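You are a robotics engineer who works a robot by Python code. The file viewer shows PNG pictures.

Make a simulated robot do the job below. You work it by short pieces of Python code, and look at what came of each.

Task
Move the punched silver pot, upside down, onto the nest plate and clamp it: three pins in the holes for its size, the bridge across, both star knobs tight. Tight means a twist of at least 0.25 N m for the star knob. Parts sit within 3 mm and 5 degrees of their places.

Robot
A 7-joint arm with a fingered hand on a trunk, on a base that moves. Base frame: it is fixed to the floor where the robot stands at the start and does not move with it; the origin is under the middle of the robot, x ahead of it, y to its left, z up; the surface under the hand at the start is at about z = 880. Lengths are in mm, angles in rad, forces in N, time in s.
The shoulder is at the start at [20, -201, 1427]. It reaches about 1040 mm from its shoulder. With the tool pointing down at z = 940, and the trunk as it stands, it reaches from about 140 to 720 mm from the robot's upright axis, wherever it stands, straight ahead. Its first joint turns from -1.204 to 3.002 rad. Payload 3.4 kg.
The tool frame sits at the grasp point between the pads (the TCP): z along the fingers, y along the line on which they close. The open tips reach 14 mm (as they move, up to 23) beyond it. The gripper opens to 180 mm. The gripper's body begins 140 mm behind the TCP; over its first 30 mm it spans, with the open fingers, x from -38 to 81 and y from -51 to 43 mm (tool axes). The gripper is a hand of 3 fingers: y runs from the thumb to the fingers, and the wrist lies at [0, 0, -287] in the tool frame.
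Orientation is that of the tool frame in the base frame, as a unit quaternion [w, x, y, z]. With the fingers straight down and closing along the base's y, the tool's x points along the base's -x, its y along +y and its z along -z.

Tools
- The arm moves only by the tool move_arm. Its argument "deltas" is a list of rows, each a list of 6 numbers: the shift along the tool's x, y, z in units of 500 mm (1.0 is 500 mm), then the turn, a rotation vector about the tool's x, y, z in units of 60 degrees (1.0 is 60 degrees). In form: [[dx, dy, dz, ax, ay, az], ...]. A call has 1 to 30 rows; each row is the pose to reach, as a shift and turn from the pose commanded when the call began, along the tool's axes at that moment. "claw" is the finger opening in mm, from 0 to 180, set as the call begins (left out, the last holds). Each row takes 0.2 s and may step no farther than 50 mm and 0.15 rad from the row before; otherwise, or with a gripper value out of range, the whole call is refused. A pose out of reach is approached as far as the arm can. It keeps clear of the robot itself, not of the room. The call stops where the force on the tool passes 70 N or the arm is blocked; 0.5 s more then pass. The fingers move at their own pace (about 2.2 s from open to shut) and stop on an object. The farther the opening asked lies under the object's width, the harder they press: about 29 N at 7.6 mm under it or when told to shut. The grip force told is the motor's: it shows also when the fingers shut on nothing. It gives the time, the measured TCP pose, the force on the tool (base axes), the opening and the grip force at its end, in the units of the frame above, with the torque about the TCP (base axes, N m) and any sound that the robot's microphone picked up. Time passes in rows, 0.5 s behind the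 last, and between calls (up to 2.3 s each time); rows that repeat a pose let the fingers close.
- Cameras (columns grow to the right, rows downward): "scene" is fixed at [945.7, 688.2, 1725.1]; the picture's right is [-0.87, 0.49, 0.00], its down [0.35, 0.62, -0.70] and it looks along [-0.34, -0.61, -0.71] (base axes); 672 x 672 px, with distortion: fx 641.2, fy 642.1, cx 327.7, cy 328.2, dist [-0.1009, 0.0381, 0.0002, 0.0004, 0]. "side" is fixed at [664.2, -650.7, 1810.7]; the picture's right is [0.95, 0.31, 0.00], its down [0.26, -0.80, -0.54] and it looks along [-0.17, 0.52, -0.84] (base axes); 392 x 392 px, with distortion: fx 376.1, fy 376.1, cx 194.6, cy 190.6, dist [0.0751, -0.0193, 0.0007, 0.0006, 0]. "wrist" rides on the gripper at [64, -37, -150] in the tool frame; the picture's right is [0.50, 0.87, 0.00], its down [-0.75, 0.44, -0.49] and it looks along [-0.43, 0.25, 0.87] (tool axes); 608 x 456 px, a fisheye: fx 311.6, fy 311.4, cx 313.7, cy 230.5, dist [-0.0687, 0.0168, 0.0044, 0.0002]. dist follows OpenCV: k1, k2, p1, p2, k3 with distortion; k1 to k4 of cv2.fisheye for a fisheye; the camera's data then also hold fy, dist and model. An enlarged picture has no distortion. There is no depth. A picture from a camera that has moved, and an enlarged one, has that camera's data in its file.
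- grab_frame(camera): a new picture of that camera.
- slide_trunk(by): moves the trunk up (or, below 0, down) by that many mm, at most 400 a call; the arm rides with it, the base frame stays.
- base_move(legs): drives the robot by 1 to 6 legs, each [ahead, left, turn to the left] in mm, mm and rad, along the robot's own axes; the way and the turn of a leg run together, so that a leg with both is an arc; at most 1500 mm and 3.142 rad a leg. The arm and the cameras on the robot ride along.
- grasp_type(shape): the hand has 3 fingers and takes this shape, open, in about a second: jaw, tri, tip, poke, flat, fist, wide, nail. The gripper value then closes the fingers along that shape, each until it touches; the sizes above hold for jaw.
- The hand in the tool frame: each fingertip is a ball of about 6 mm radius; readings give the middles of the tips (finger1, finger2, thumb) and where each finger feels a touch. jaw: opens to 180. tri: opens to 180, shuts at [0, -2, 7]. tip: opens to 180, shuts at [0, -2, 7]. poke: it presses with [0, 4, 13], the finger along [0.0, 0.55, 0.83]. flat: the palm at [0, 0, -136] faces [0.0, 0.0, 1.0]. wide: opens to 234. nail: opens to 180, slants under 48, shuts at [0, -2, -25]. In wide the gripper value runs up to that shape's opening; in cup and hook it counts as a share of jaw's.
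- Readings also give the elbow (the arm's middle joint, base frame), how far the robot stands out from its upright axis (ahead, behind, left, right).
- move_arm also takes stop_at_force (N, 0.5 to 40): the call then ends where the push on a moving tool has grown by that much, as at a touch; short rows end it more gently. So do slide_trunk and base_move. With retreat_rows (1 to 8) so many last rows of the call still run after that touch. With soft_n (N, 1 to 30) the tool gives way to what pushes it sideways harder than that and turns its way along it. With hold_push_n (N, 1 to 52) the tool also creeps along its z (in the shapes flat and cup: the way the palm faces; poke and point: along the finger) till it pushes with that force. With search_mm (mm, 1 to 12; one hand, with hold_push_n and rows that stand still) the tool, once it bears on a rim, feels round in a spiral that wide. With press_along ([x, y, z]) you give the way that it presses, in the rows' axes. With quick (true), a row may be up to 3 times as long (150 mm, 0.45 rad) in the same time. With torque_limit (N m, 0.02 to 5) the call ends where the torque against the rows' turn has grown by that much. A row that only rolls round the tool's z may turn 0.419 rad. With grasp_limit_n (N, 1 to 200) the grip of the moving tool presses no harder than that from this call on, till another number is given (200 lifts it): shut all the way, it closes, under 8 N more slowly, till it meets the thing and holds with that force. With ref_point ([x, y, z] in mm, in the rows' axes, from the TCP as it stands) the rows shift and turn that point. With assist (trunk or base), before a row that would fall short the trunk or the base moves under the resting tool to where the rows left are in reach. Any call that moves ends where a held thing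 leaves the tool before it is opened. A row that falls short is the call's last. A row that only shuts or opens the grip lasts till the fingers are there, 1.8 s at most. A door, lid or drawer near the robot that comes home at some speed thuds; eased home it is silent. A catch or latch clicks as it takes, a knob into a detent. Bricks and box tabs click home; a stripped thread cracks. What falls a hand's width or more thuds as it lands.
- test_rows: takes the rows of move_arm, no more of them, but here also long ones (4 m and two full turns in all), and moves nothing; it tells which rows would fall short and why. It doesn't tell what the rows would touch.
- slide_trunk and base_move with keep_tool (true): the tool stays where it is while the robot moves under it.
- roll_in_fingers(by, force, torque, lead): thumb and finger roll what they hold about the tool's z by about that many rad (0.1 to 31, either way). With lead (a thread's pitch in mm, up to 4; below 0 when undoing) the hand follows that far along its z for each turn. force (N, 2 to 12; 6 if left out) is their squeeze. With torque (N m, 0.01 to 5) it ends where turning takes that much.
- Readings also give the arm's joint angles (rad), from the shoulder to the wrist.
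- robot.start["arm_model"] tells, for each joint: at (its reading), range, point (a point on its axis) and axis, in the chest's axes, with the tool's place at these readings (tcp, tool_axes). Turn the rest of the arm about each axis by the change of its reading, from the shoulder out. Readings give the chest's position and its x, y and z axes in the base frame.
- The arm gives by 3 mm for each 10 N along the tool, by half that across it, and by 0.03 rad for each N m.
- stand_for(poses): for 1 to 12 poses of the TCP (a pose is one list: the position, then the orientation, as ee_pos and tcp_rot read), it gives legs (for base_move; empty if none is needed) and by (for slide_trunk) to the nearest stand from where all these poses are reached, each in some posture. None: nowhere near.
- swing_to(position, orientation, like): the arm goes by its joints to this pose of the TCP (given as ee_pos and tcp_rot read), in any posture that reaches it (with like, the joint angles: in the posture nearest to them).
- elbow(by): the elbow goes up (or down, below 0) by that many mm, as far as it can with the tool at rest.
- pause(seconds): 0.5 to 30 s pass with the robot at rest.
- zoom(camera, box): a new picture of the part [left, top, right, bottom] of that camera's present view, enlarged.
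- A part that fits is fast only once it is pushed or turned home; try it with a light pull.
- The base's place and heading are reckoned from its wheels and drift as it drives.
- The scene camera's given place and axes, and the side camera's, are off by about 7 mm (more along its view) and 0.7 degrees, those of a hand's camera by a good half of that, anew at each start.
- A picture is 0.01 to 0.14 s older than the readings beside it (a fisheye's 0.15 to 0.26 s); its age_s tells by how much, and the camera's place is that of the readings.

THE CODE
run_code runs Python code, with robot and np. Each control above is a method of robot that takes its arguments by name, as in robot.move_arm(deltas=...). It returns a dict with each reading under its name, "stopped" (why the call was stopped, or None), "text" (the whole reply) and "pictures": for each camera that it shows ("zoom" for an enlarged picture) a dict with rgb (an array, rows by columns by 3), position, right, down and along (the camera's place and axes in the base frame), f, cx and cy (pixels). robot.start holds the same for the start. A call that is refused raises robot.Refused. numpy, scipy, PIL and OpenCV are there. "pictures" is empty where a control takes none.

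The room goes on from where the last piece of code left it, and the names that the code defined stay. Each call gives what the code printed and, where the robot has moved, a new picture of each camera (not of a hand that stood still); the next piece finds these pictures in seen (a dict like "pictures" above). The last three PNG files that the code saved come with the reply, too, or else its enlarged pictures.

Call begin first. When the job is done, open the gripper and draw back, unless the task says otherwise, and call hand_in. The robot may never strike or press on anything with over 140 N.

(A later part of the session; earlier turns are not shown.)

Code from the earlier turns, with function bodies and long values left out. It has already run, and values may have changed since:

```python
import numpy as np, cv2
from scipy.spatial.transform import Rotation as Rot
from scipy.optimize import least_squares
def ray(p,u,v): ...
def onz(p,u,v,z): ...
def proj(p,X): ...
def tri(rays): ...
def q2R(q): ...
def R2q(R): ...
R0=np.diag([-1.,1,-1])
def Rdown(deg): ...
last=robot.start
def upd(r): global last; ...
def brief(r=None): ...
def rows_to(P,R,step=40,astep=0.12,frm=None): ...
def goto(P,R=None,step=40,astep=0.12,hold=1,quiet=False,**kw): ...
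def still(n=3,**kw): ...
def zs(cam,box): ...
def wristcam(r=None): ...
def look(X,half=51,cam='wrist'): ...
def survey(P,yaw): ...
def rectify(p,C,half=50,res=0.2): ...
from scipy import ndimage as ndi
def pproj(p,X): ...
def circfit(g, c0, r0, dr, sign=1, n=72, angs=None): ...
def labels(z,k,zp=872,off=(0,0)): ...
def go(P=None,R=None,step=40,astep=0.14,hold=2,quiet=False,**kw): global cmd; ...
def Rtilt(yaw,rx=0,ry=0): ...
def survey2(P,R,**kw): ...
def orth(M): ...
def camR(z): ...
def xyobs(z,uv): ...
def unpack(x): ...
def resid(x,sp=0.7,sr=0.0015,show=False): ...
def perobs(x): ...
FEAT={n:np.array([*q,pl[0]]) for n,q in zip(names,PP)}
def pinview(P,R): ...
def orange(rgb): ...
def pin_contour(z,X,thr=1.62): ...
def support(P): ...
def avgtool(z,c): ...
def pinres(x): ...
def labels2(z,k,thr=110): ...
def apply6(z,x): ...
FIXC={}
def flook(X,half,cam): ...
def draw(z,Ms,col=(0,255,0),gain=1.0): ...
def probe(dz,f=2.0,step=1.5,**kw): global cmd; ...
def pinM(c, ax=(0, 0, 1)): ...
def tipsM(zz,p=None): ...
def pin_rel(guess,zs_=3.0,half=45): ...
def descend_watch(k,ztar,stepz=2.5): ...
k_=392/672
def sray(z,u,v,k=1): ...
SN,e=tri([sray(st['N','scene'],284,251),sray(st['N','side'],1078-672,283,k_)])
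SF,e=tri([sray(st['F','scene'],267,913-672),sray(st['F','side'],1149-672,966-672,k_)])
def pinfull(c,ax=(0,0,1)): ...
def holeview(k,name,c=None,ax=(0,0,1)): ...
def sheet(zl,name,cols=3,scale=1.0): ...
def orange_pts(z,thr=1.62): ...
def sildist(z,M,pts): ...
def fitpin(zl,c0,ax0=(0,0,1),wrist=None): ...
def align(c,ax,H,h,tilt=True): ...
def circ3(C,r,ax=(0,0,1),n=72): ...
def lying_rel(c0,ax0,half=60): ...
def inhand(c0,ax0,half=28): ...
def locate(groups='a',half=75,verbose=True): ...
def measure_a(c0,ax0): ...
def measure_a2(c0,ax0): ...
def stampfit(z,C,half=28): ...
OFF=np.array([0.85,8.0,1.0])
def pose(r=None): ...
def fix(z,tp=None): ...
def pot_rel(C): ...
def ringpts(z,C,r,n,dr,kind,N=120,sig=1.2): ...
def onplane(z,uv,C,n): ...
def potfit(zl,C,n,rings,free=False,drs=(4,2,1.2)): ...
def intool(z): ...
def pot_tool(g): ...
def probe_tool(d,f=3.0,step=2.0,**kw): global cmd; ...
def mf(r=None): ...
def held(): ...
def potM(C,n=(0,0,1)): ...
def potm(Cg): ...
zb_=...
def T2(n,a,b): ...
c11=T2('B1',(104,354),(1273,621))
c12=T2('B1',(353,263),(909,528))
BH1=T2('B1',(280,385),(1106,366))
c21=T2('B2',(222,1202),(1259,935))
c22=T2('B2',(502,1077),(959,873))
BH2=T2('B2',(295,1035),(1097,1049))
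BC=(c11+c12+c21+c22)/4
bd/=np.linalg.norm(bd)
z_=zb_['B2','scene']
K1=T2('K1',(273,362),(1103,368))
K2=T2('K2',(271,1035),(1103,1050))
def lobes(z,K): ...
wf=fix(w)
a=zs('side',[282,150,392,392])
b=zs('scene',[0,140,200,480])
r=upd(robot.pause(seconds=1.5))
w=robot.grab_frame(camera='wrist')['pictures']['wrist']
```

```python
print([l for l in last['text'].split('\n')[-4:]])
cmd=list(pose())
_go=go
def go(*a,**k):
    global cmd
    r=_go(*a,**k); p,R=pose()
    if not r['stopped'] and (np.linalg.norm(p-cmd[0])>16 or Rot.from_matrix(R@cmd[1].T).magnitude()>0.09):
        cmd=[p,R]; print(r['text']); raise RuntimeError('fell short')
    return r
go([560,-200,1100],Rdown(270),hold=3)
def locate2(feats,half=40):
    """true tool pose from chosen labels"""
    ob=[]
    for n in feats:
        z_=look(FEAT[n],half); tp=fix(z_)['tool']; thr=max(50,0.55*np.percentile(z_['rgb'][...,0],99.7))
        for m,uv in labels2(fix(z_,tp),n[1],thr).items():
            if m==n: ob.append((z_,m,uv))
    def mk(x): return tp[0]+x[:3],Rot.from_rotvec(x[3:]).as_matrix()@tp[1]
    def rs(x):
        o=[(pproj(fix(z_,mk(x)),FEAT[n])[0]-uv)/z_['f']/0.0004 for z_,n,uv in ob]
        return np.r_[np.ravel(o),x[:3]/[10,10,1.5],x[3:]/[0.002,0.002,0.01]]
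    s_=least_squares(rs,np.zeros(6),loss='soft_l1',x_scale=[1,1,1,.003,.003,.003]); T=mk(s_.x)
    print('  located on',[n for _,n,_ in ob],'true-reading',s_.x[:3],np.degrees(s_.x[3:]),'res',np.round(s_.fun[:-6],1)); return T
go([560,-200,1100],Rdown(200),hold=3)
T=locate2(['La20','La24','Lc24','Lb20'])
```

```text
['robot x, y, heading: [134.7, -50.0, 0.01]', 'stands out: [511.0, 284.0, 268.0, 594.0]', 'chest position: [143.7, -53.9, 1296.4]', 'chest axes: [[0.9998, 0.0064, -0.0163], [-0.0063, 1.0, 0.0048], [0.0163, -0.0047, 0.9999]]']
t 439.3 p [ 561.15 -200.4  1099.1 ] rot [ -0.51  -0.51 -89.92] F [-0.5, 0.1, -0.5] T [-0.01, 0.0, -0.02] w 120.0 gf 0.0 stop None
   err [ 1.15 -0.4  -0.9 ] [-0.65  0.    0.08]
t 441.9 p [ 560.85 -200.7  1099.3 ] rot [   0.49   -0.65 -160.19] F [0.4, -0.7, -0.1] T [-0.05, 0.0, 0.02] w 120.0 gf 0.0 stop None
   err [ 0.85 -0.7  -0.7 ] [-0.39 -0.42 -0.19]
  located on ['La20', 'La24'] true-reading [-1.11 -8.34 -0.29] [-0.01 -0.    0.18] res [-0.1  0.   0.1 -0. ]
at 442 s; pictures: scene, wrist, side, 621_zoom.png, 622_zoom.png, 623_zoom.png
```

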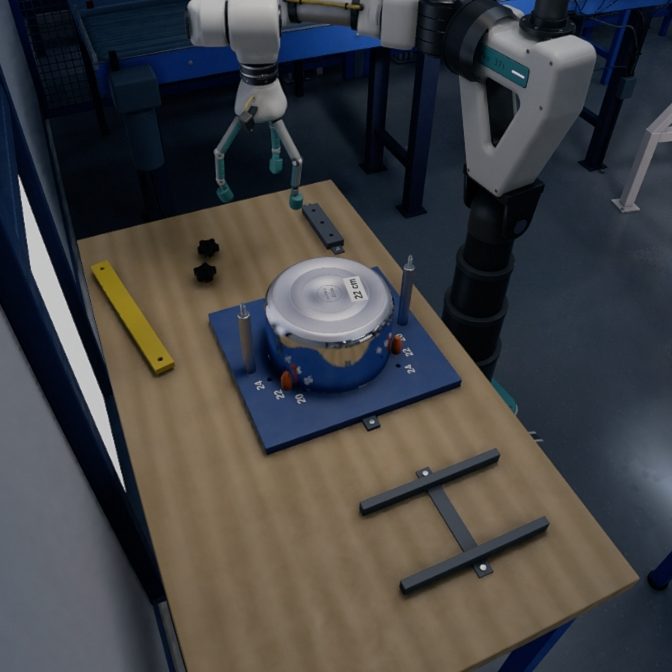

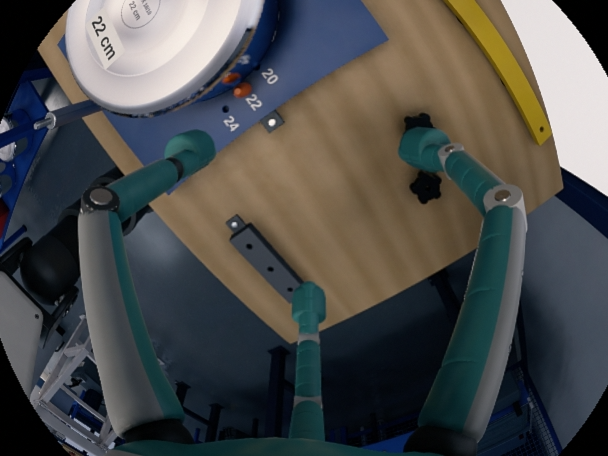

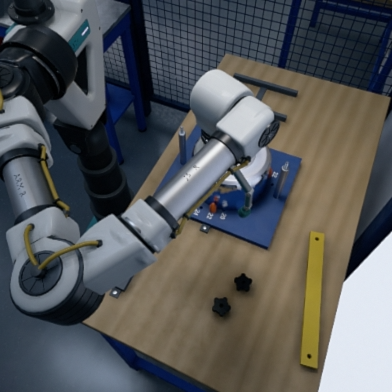

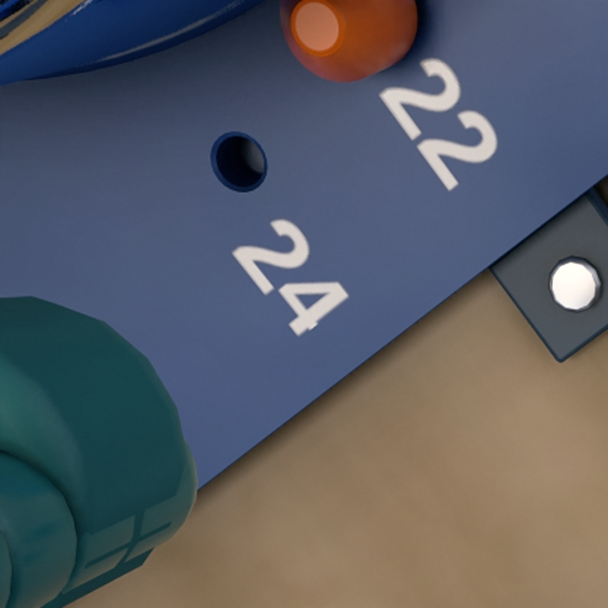

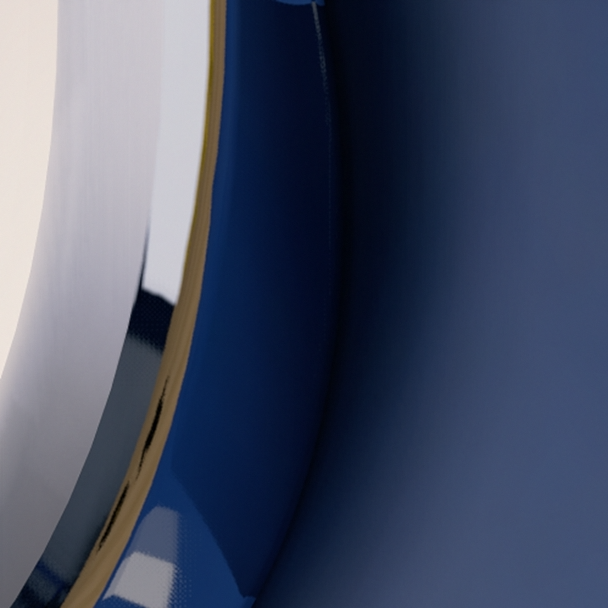

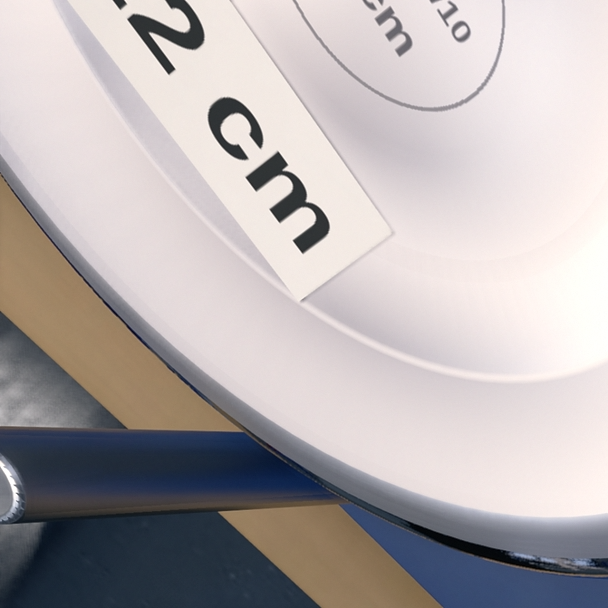

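```python
OFF=OFF+np.array([-1.1,-8.3,-0.3]); cmd[0]=cmd[0]+np.array([-0.3,-8.8,-0.6])
bn=np.array([bd[1],-bd[0],0]); GB=BC+7.5*bn; Rb=Rdown(274.46)
go([700,-260,1020],Rb,quiet=True,claw=92)
t=robot.test_rows(deltas=rows_to([*GB[:2],882],Rb,frm=cmd)); print(t['text'])
go([GB[0]-30,GB[1],950],step=25,quiet=True)
go([GB[0],GB[1],925],step=12,hold=3); print(last['joint angles'],last['elbow'])
def barM(C,d,up=(0,0,1),step=5):
    d=np.array(d); up=np.array(up,float); n=np.cross(d,up); C=np.array(C); s_=np.arange(-169.5,169.6,step)[:,None]; t_=np.arange(-17.9,18,3)[:,None]
    return [C+s_*d+17.9*n,C+s_*d-17.9*n,C+169.5*d+t_*n,C-169.5*d+t_*n,circ3(C+149.5*d,5.9,up,20),circ3(C-149.5*d,5.9,up,20)]
w=fix(robot.grab_frame(camera='wrist')['pictures']['wrist'],(cmd[0],cmd[1]))
zc_=fix(look(BC,100),(cmd[0],cmd[1]))
im,f=rectify(zc_,BC,60,0.2)
a=flook(BC+[0,0,30],60,'scene')
sheet([draw(zc_,barM(BC,bd)),draw(a,tipsM(a),gain=1.8),im],'s5.png')
```

```text
every row is in reach
fingertips at the last pose, as now bent (base frame): [[871.0, -217.0, 875.0], [878.0, -306.0, 875.0], [796.0, -268.0, 876.0]]
t 447.6 p [ 847.35 -263.4   925.5 ] rot [ -0.13  -0.25 -85.38] F [0.0, 0.1, 0.0] T [0.02, 0.0, 0.01] w 91.8 gf 0.0 stop None
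   err [-0.2  -1.56  0.5 ] [-0.24 -0.09  0.16]
[1.4, 0.475, -1.424, 0.771, -1.738, 1.497, -2.925] [513.4, -393.3, 1249.9]
at 448 s; pictures: scene, wrist, side, s5.png
```

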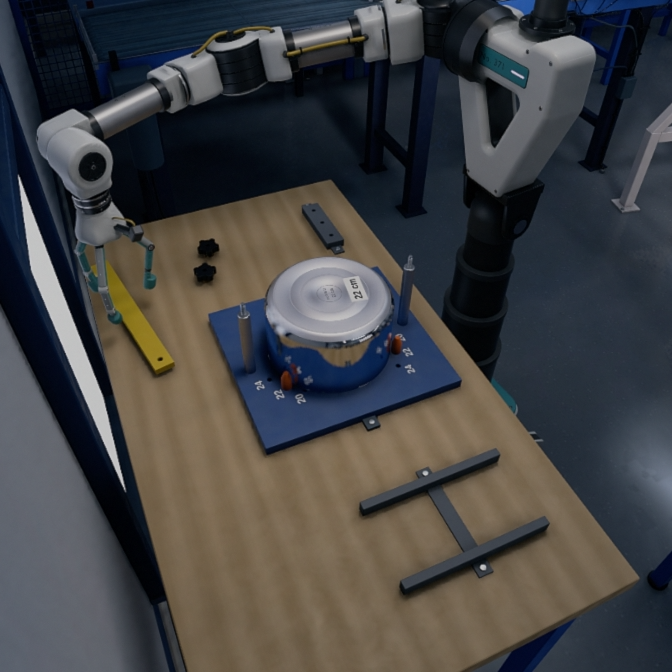

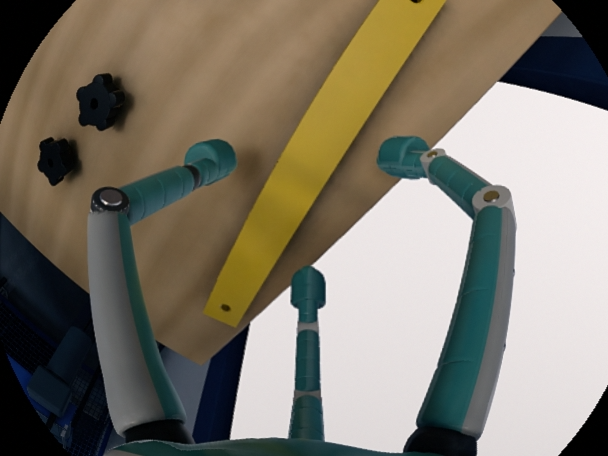

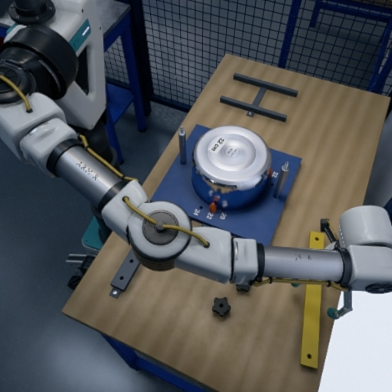

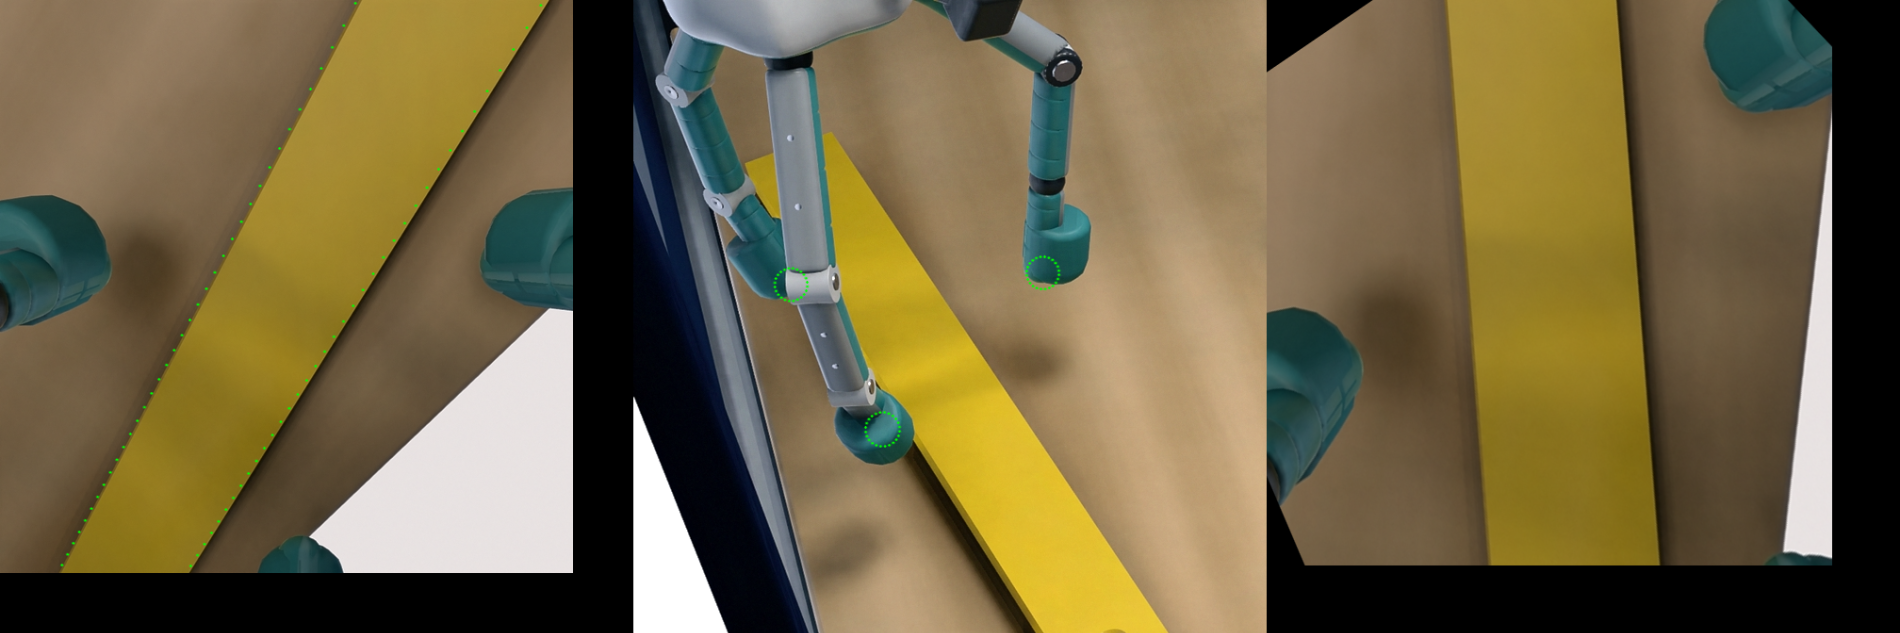

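```python
r=probe(-43,3.0,3.0); print(r.get('touch'),r['joint angles'])
r=still(2,claw=62); print(r['fingertips'],r.get('touch'))
r=still(6,claw=0,grasp_limit_n=5); brief(); print(r['fingertips'],r.get('touch'))
r=still(4,claw=0,grasp_limit_n=20); brief(); print(r['fingertips'],r.get('touch'))
zc_=fix(look(BC,100),(cmd[0],cmd[1])); a=flook(BC+[0,0,10],45,'scene'); b=flook(BC,30,'side')
sheet([draw(zc_,barM(BC,bd)),draw(a,barM(BC,bd),gain=1.8),cv2.resize(draw(b,barM(BC,bd)),(672,672))],'s5.png')
```

```text
t 451.1 p [ 848.65 -264.2   882.9 ] rot [ -0.13  -0.25 -85.38] F [0.1, -0.2, -0.4] T [-0.02, -0.01, -0.02] w 91.8 gf 0.0 stop None
None [1.347, 0.449, -1.431, 0.714, -1.747, 1.433, -2.951]
[[32.1, 18.2, 6.9], [-31.6, 19.1, 7.9], [-0.4, -36.6, 7.8]] None
t 454.7 p [ 848.65 -264.7   883.6 ] rot [ -0.13  -0.38 -85.38] F [2.7, -0.9, 0.5] T [-0.03, -0.03, 0.02] w 40.9 gf 0.1 stop None
[[26.1, 16.0, 8.5], [-17.7, 14.1, 9.1], [-0.2, -32.0, 8.1]] [None, [-18.8, 9.1, 9.0], [0.4, -26.8, 7.4]]
t 456.8 p [ 847.85 -265.    882.7 ] rot [ -0.13  -0.38 -85.38] F [-0.2, -0.4, -0.4] T [0.02, -0.04, -0.05] w 38.5 gf 20.1 stop None
[[11.8, 7.7, 3.5], [-0.6, 9.0, 4.8], [0.8, -33.0, 7.1]] [[10.8, 3.9, 4.2], [-0.2, 5.3, 7.7], [-0.8, -30.5, 7.0]]
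at 457 s; pictures: scene, wrist, side, s5.png
```

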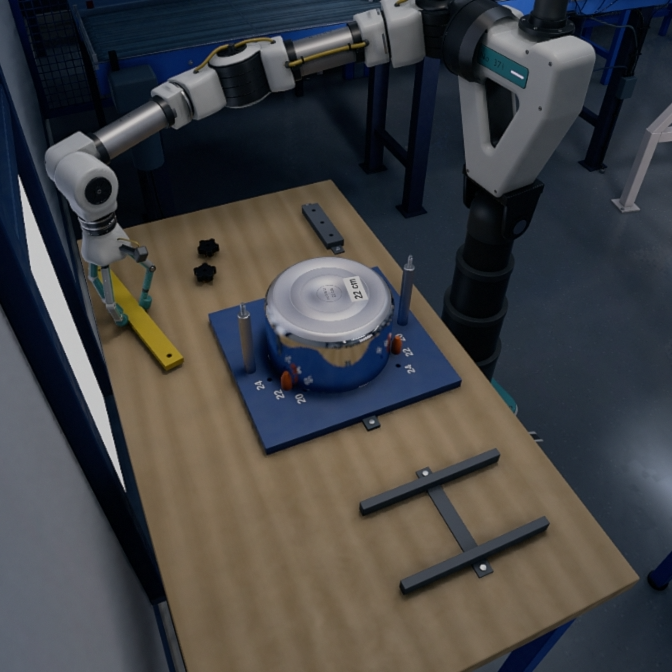

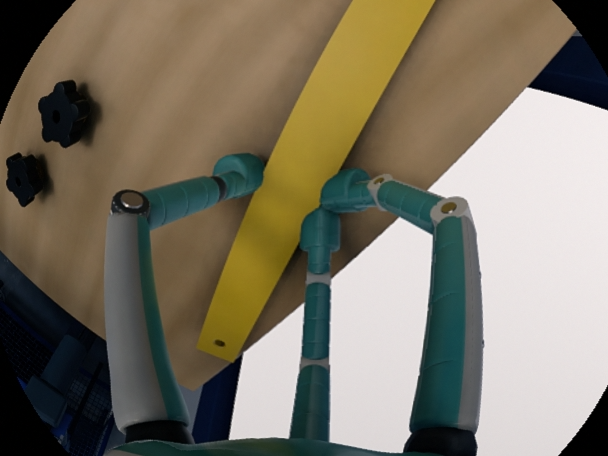

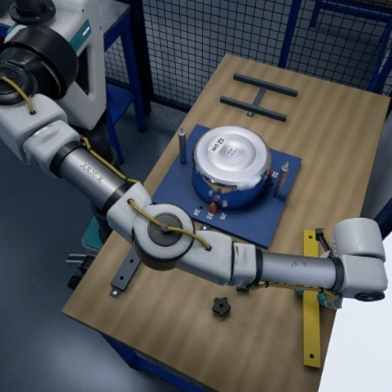

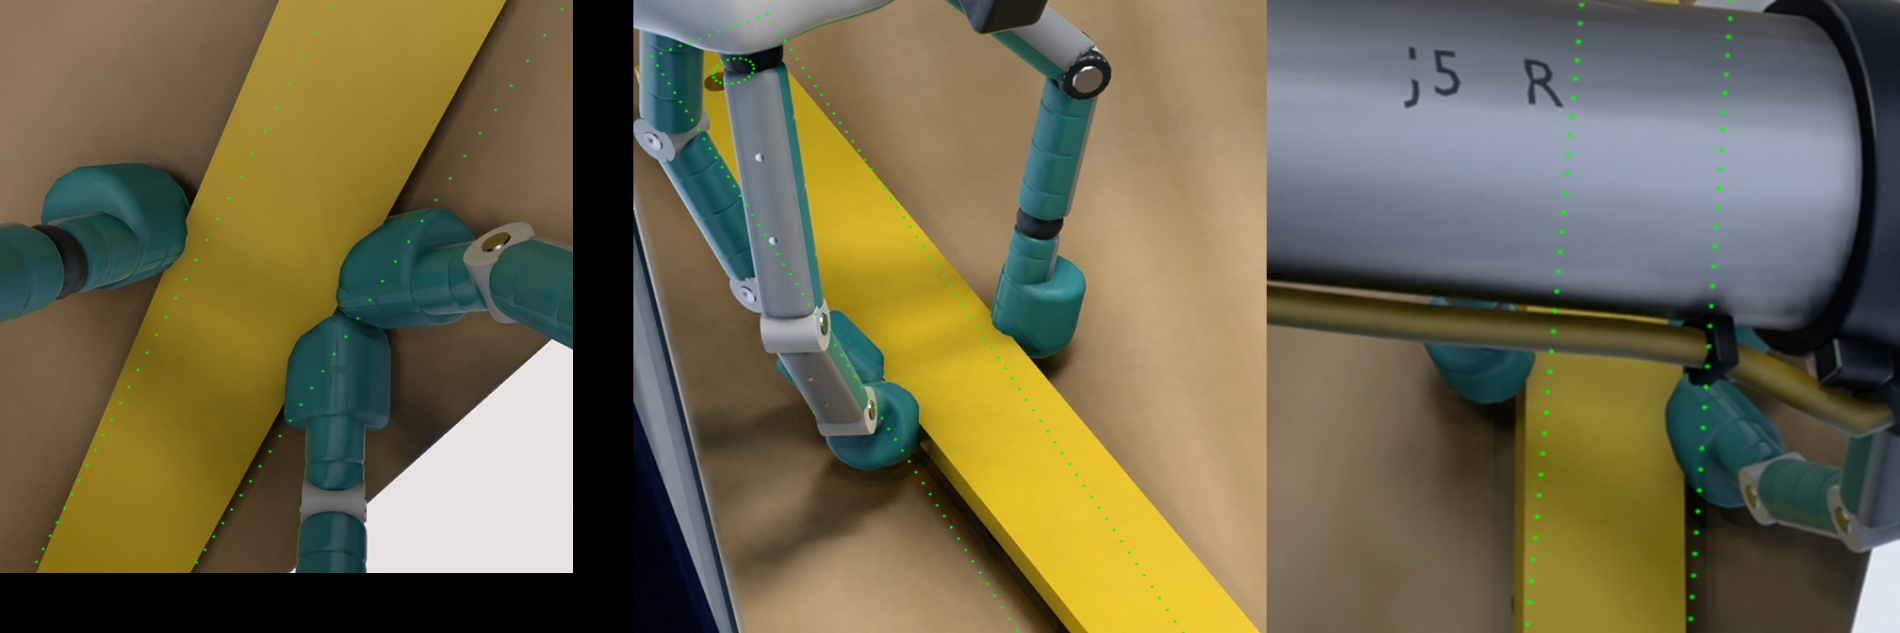

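```python
def yellow(rgb):
    f=rgb.astype(float)+4; return ndi.gaussian_filter((f[...,1]-f[...,2])/(f[...,1]+f[...,2]),0.7)*(f[...,0]>f[...,1])
def bar_tool(ztop,half=130):
    """bar's centre line in the hand frame (X=-x_tool, Y=y_tool), given the top's height over the TCP"""
    z_=intool(look(cmd[0]+cmd[1]@R0@np.array([0,-8,ztop]),half)); C=np.array([0,-8,ztop]); im,f=rectify(z_,C,110,0.25)
    m=(yellow(im)>0.36)&(im[...,0]>60); P=[]
    for c in range(0,im.shape[1],4):
        r_=np.flatnonzero(m[:,c])
        if len(r_)>120 and len(r_)==r_[-1]-r_[0]+1: P.append([*f(c,r_[0]-0.5)[:2],f(c,r_[-1]+0.5)[1]])
    P=np.array(P); out=[]
    for j in (1,2): out.append(least_squares(lambda q:q[0]+q[1]*P[:,0]-P[:,j],[P[:,j].mean(),0],loss='cauchy',f_scale=0.2).x)
    print('   edges Y',out[0][0].round(2),out[1][0].round(2),'angle',np.degrees([out[0][1],out[1][1]]),len(P)); return out,im
r=still(3,claw=70,grasp_limit_n=200); print(r['fingertips'])
o,im=bar_tool(-1.5)
cy=(o[0][0]+o[1][0])/2; go(cmd[0]+cmd[1]@np.array([0,cy+7.5,0.8]),hold=2)
for w_ in (56,52,48,44,40):
    r=still(3,claw=w_); print(w_,r['gripper_width'],r['gripper_force'],mf(),r['fingertips'],r.get('touch'))
    if r['gripper_force']>12: break
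o,im=bar_tool(-0.7)
sheet([im],'s5.png',cols=1)
```

```text
[[36.2, 21.3, 8.0], [-34.8, 21.0, 6.9], [-0.3, -40.5, 7.1]]
   edges Y 5.64 -30.01 angle [4.46 4.21] 185
t 460.1 p [ 843.85 -264.6   882.2 ] rot [ -0.13  -0.38 -85.38] F [0.2, 0.6, -0.4] T [-0.01, -0.01, 0.06] w 70.0 gf 0.1 stop None
   err [ 0.98 -2.4   1.  ] [-0.32 -0.17  0.16]
56 58.8 0.1 [0.33, -0.05, -0.11] [[29.7, 17.8, 6.9], [-34.7, 17.9, 8.1], [-0.3, -33.6, 7.7]] [None, [-35.0, 13.5, 7.4], None]
52 50.8 1.2 [0.62, 0.12, 0.0] [[25.7, 14.6, 6.2], [-28.3, 18.0, 7.2], [0.0, -31.2, 7.7]] [None, [-29.7, 12.5, 7.2], [0.1, -26.0, 6.8]]
48 47.9 3.2 [0.68, 0.23, 0.32] [[23.9, 12.4, 6.3], [-25.3, 17.1, 6.8], [0.0, -31.2, 7.7]] [[23.2, 7.6, 6.9], [-25.6, 12.0, 7.0], [0.2, -25.8, 6.5]]
44 47.3 11.8 [0.89, 0.27, 0.09] [[20.1, 12.5, 6.2], [-22.2, 14.8, 6.1], [0.0, -31.2, 7.7]] [[19.6, 7.8, 6.3], [-22.6, 10.2, 5.8], [-0.2, -27.2, 7.1]]
40 43.9 16.9 [0.6, 0.34, -0.02] [[10.7, 10.0, 4.3], [-12.0, 10.6, 3.5], [-0.1, -31.8, 6.4]] [[9.5, 7.0, 4.8], [-11.4, 6.6, 4.1], [0.0, -29.2, 5.6]]
   edges Y 7.21 -28.89 angle [1.88 1.62] 181
at 467 s; pictures: scene, wrist, side, s5.png
```

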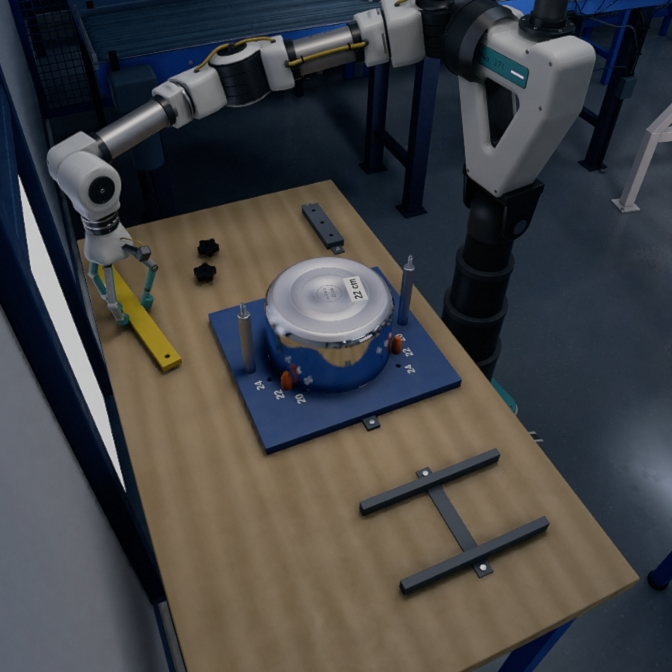

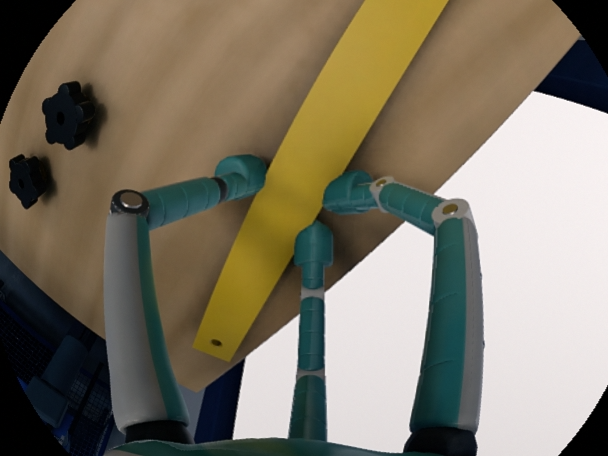

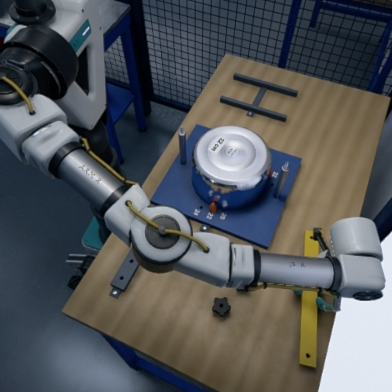

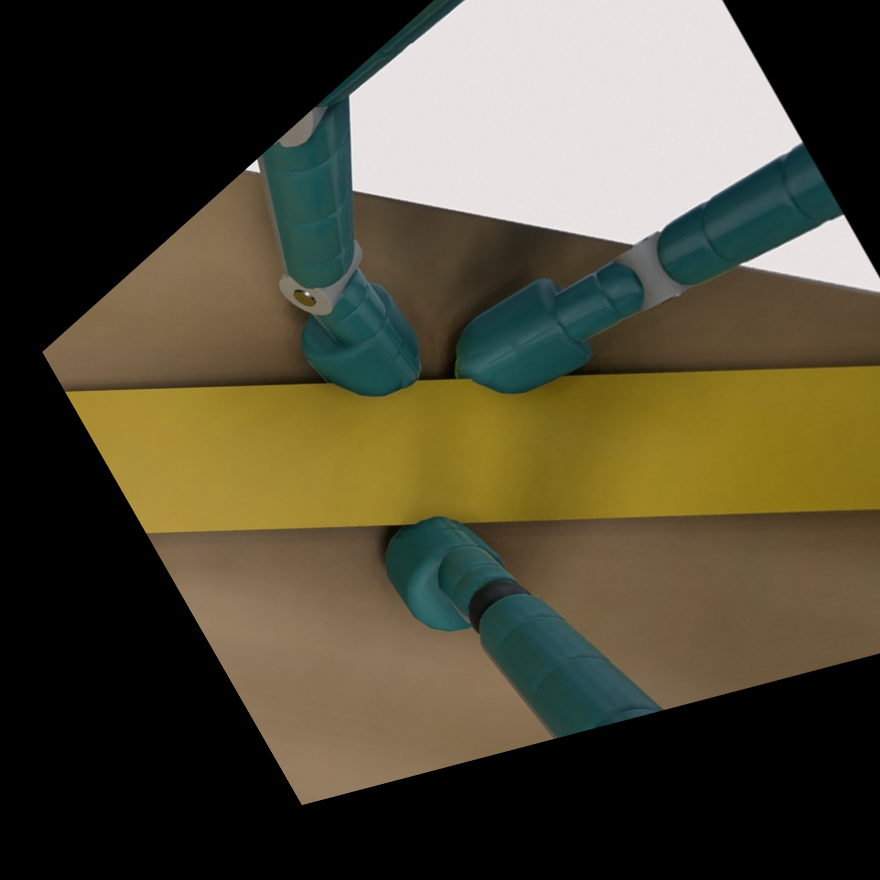

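```python
r=still(3,claw=60)
go(cmd[0]+cmd[1]@np.array([0,-1.0,2.5]),hold=1,quiet=True)
for w_ in (52,48,44,41):
    r=still(2,claw=w_); print(w_,r['gripper_width'],r['gripper_force'],mf(),r['fingertips'],r.get('touch'))
go(cmd[0]+[-2,0,10],step=2.5,hold=3); print(mf(),last['fingertips'],last.get('touch'))
o,im=bar_tool(1.5)
r=upd(robot.pause(seconds=3)); brief(); print(mf(),last['fingertips'],last.get('touch'))
o,im=bar_tool(1.5)
a=flook(BC+[0,0,10],105,'scene'); sheet([draw(a,[],gain=1.8),im],'s5.png',cols=2)
```

```text
52 49.1 1.3 [-0.86, -0.3, 0.66] [[24.5, 13.3, 5.5], [-23.8, 14.9, 7.4], [0.4, -32.5, 6.8]] [None, [-22.5, 9.1, 7.6], [-0.1, -27.4, 7.2]]
48 45.1 2.1 [-1.01, -0.24, 0.39] [[19.7, 13.2, 6.0], [-19.0, 13.6, 5.4], [0.4, -32.5, 6.8]] [[19.2, 7.6, 6.2], [-20.9, 9.3, 6.2], [0.3, -26.8, 6.9]]
44 46.0 11.1 [-0.16, -0.3, 0.22] [[20.0, 12.9, 6.0], [-20.3, 12.8, 6.5], [0.0, -31.5, 6.5]] [[19.6, 8.2, 5.7], [-19.5, 9.1, 5.4], [0.6, -28.8, 7.1]]
41 44.7 15.0 [1.01, 0.11, 0.05] [[14.1, 10.5, 4.7], [-14.9, 12.1, 5.3], [-0.3, -31.6, 5.8]] [[14.2, 7.4, 3.9], [-14.3, 8.0, 4.5], [0.1, -28.0, 6.4]]
t 475.8 p [ 840.95 -264.5   891.1 ] rot [ -0.13  -0.25 -85.38] F [-0.4, 0.0, -4.1] T [-0.01, -0.06, -0.02] w 45.5 gf 17.0 stop None
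   err [ 1.07 -2.22  2.4 ] [-0.24 -0.09  0.16]
[0.01, -0.26, -4.24] [[14.9, 9.8, 4.5], [-16.1, 10.3, 4.7], [0.2, -33.0, 6.1]] [[15.3, 5.8, 5.8], [-16.0, 5.7, 5.0], [0.4, -30.3, 5.6]]
   edges Y 6.11 -29.81 angle [0.72 0.43] 182
t 478.8 p [ 840.85 -264.5   891.  ] rot [ -0.13  -0.25 -85.38] F [0.8, 0.5, -4.3] T [0.0, -0.02, 0.02] w 45.3 gf 17.3 stop None
[0.04, 0.08, -4.29] [[15.3, 9.2, 5.4], [-16.1, 10.3, 4.7], [0.2, -33.0, 6.1]] [[14.7, 6.3, 4.6], [-16.0, 6.5, 5.4], [0.6, -29.4, 6.4]]
   edges Y 5.98 -29.89 angle [0.99 0.68] 181
at 479 s; pictures: scene, wrist, side, s5.png
```

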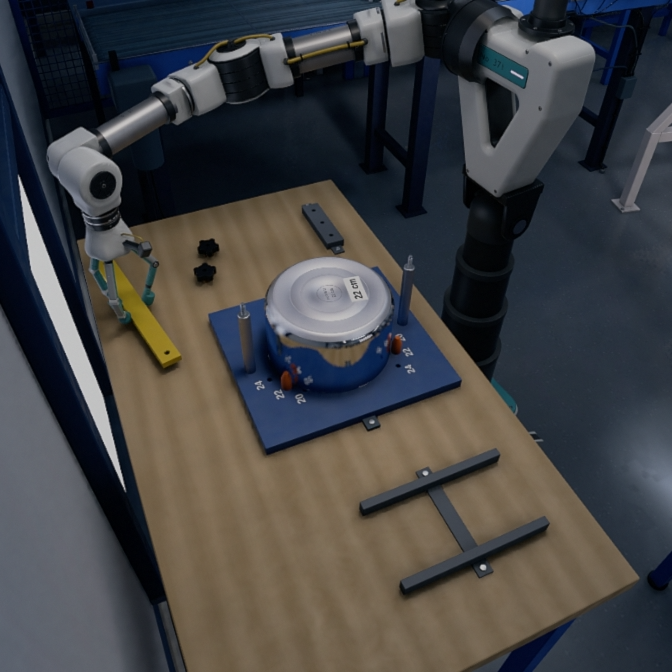

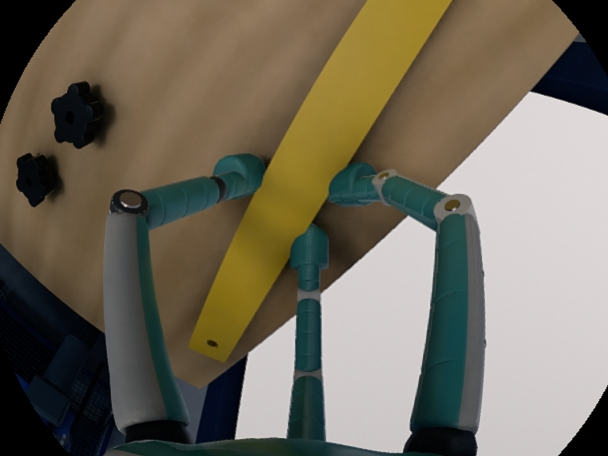

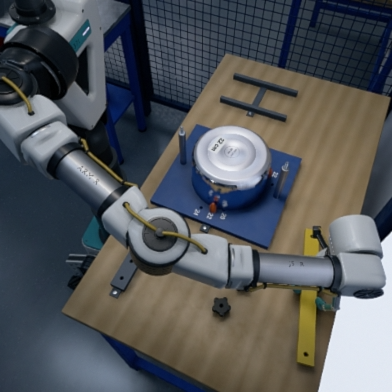

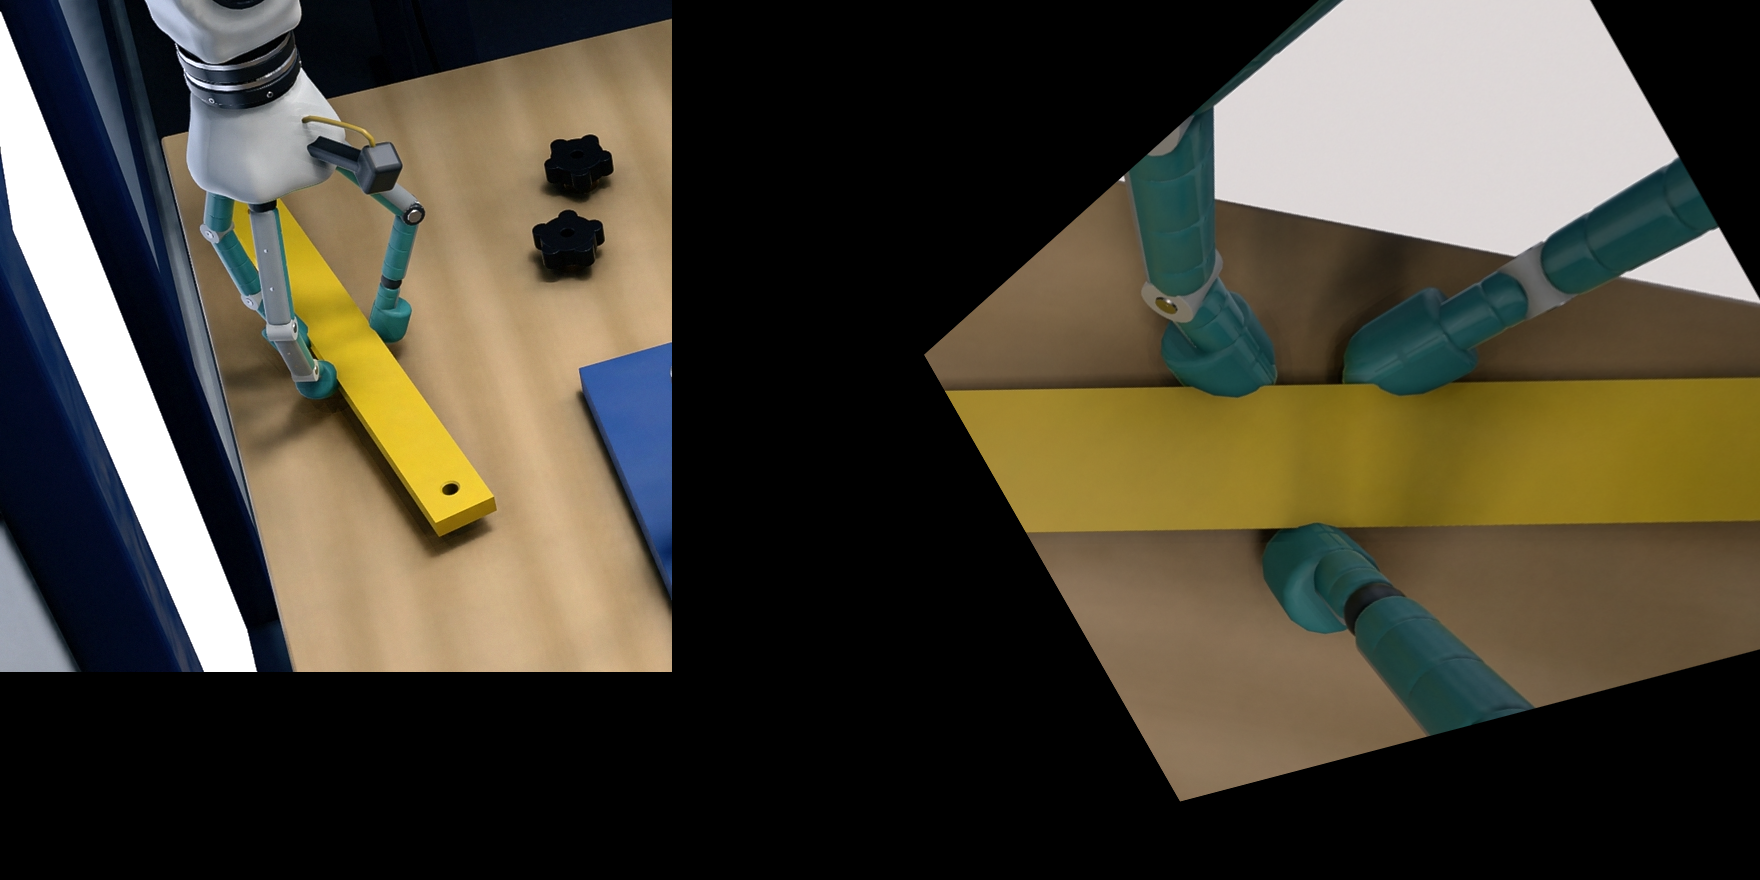

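```python
def heldb():
    ok=last['stopped'] is None and last.get('touch') is not None and all(t is not None for t in last['touch']) and mf()[2]<-2.8
    print('   held',ok,mf(),last.get('touch'),last['gripper_force']); return ok
SC=(SN+SF)/2; sdv=(SF-SN)/np.linalg.norm(SF-SN); sang=np.degrees(np.arctan2(sdv[1],sdv[0])); print(SC,sang)
Rs_=Rdown(180+sang-0.8); TB=SC+Rs_@np.array([0,12.,0])
for P,R_,st_ in (([825,-265,925],Rb,8),([690,-320,925],Rb,12),([660,-310,925],Rs_,12),([560,-240,925],Rs_,12),([555,-235,1074],Rs_,12),([TB[0],TB[1],1074],Rs_,12)):
    go(P,R_,step=st_,astep=0.07,hold=2,quiet=True)
    if not heldb(): print(last['text']); break
brief()
Cb=np.array([*SC[:2],1074.])
ze={(n,c):flook(np.array([*S_[:2],1058]),30 if c=='scene' else 21,c) for n,S_ in (('N',SN),('F',SF)) for c in ('scene','side')}
sheet([cv2.resize(draw(z_,barM(Cb,sdv),gain=1.4),(672,672)) for z_ in ze.values()],'s5.png',cols=2)
```

```text
[ 549.59    4.   1039.5 ] -6.062859987762356
   held True [0.1, -0.1, -4.05] [[14.1, 5.5, 5.0], [-16.2, 6.9, 4.7], [-0.2, -30.6, 5.5]] 17.4
   held True [-0.19, -0.21, -4.19] [[15.0, 6.8, 6.3], [-15.6, 5.7, 4.8], [0.5, -29.6, 5.9]] 17.3
   held True [-0.21, 0.11, -4.14] [[13.8, 6.5, 6.5], [-15.1, 6.3, 4.7], [-0.7, -29.8, 5.8]] 17.7
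   held True [-0.11, 0.08, -3.91] [[15.2, 5.7, 4.7], [-16.0, 5.4, 5.5], [-0.1, -30.0, 5.8]] 17.6
   held True [0.03, -0.04, -4.0] [[14.9, 6.5, 5.4], [-15.8, 6.6, 5.3], [-0.6, -29.7, 6.4]] 17.0
   held True [0.18, 0.02, -4.09] [[15.7, 6.3, 5.6], [-15.1, 6.3, 4.8], [0.1, -29.8, 6.3]] 16.9
t 499.7 p [ 549.15   -8.9  1072.3 ] rot [ -0.69   0.35 173.12] F [-0.3, -0.5, -3.5] T [-0.03, -0.01, 0.02] w 45.5 gf 16.9 stop None
at 500 s; pictures: scene, wrist, side, s5.png
```

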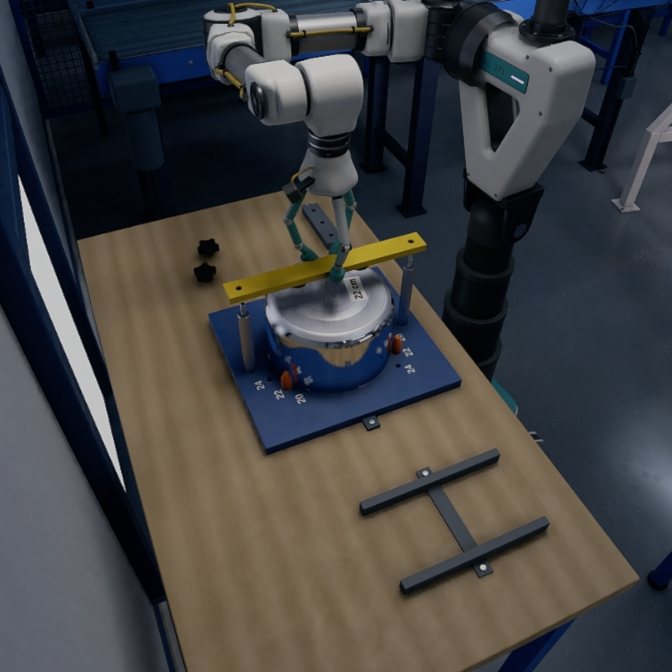

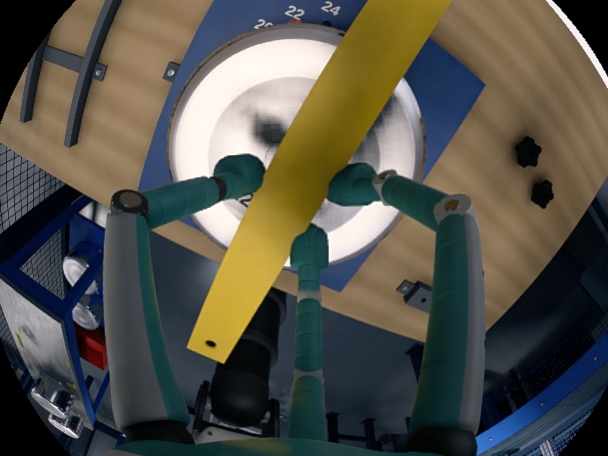

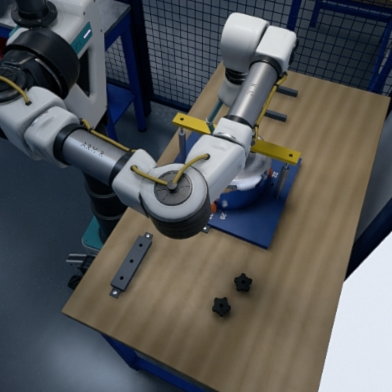

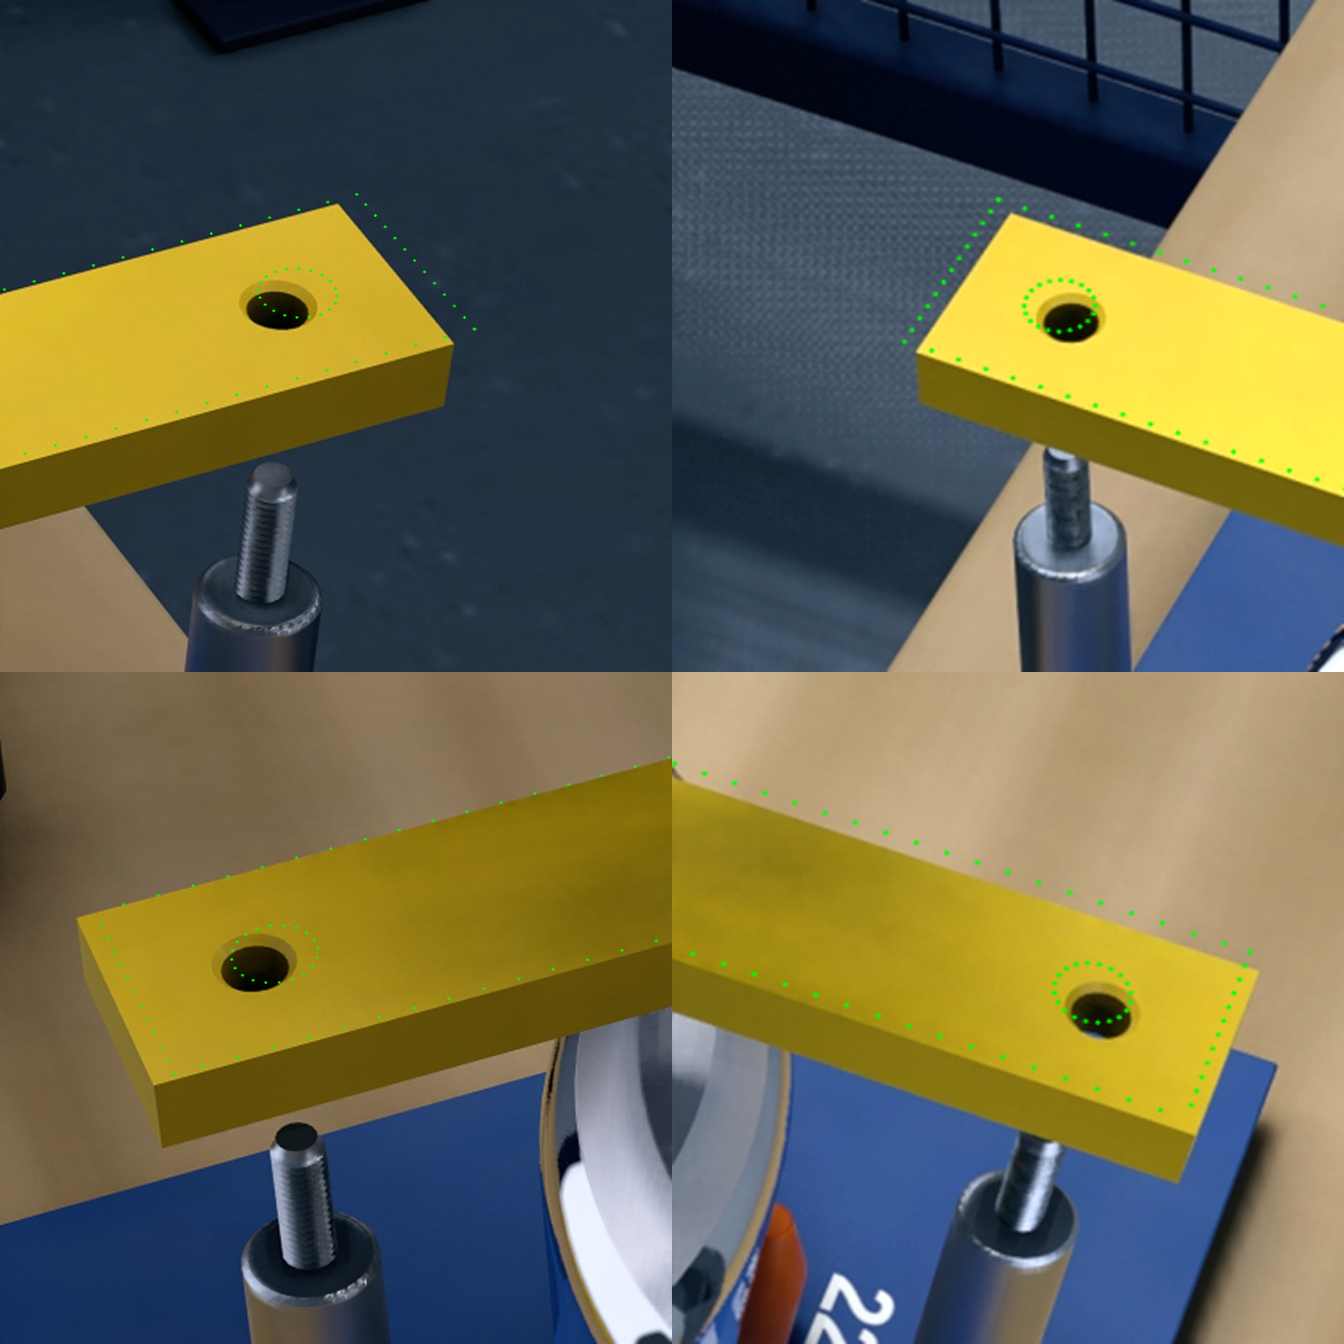

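```python
def boxpts(C,R_):
    return np.array([C+R_@np.array([sx*169.5,sy*17.92,sz]) for sx in (-1,1) for sy in (-1,1) for sz in (0,-11.9)])
def ypts(z):
    m=(yellow(z['rgb'])>0.40)&(z['rgb'][...,0]>35); m=ndi.binary_fill_holes(ndi.binary_opening(m,iterations=2)); lb,n=ndi.label(m); ar=ndi.sum(m,lb,range(1,n+1))
    c=cv2.findContours((lb==np.argmax(ar)+1).astype(np.uint8),cv2.RETR_EXTERNAL,cv2.CHAIN_APPROX_NONE)[0][0][:,0].astype(float); H,W=m.shape
    c=c[(c[:,0]>4)&(c[:,0]<W-5)&(c[:,1]>4)&(c[:,1]<H-5)]; return c[::4]
def polydist(uv,pts):
    h=cv2.convexHull(uv.astype(np.float32),returnPoints=False)[:,0]; V=uv[h]; E=np.roll(V,-1,0)-V; N=np.stack([E[:,1],-E[:,0]],1); N/=np.linalg.norm(N,axis=1)[:,None]
    if ((V.mean(0)-V)*N).sum(1).mean()>0: N=-N
    return (pts@N.T-(V*N).sum(1)).max(1)+0.5
def barfit(ztop,name='s5.png'):
    zl=[flook(np.array([*S_[:2],ztop-8]),30 if c=='scene' else 21,c) for S_ in (SN,SF) for c in ('scene','side')]
    ob=[]
    for z_ in zl:
        try: ob.append((z_,ypts(z_),z_['f']/np.linalg.norm(z_['position']-SC)))
        except Exception: print('one view blocked')
    Rz=Rot.from_euler('z',sang,degrees=True).as_matrix()
    def mk(x): return x[:3],Rz@Rot.from_rotvec(x[3:]).as_matrix()
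    def rs(x): M=boxpts(*mk(x)); return np.concatenate([polydist(pproj(z_,M),p)/k/0.15 for z_,p,k in ob])
    x=np.r_[SC[:2],ztop,0,0,0]
    for fs_ in (20,4,1): s_=least_squares(rs,x,loss='cauchy',f_scale=fs_,x_scale=[1,1,1,.05,.006,.006]); x=s_.x
    C,R_=mk(x); hN=C+R_@[-149.45,0,-11.9]; hF=C+R_@[149.45,0,-11.9]
    print('bar top',C,'roll,pitch,yaw',np.degrees(x[3:]),'holeN-stud',hN-SN,'holeF-stud',hF-SF,'inl',round(np.mean(abs(s_.fun)<2),2))
    sheet([cv2.resize(draw(z_,barM(C,R_[:,0],R_[:,2]),gain=1.4),(672,672)) for z_ in zl],name,cols=2,scale=0.75)
    return C,R_,Rz
def baralign(C,R_,Rz,ztop):
    D=Rz@R_.T; go(np.array([*SC[:2],ztop])+D@(cmd[0]-C),D@cmd[1],step=4,astep=0.02,hold=3,quiet=True); return heldb()
C,R_,Rz=barfit(1073)
for it in range(3):
    baralign(C,R_,Rz,1039.5+11.9+3); C,R_,Rz=barfit(1054.4)
    e=max(np.linalg.norm((C+R_@[s_*149.45,0,-11.9]-S_)[:2]) for s_,S_ in ((-1,SN),(1,SF)))
    if e<0.8: break
```

```text
bar top [ 552.23    2.75 1072.19] roll,pitch,yaw [-1.23 -0.05 -0.12] holeN-stud [ 2.6  -1.17 20.7 ] holeF-stud [ 2.65 -1.83 20.9 ] inl 0.8
   held True [0.04, -0.36, -3.84] [[15.2, 5.8, 6.2], [-14.3, 5.9, 4.4], [-0.4, -30.3, 5.5]] 17.1
bar top [ 549.95    3.96 1054.74] roll,pitch,yaw [ 0.14  0.11 -0.14] holeN-stud [0.32 0.37 3.65] holeF-stud [ 0.37 -0.39  3.04] inl 0.77
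at 501 s; pictures: scene, wrist, side, s5.png
```

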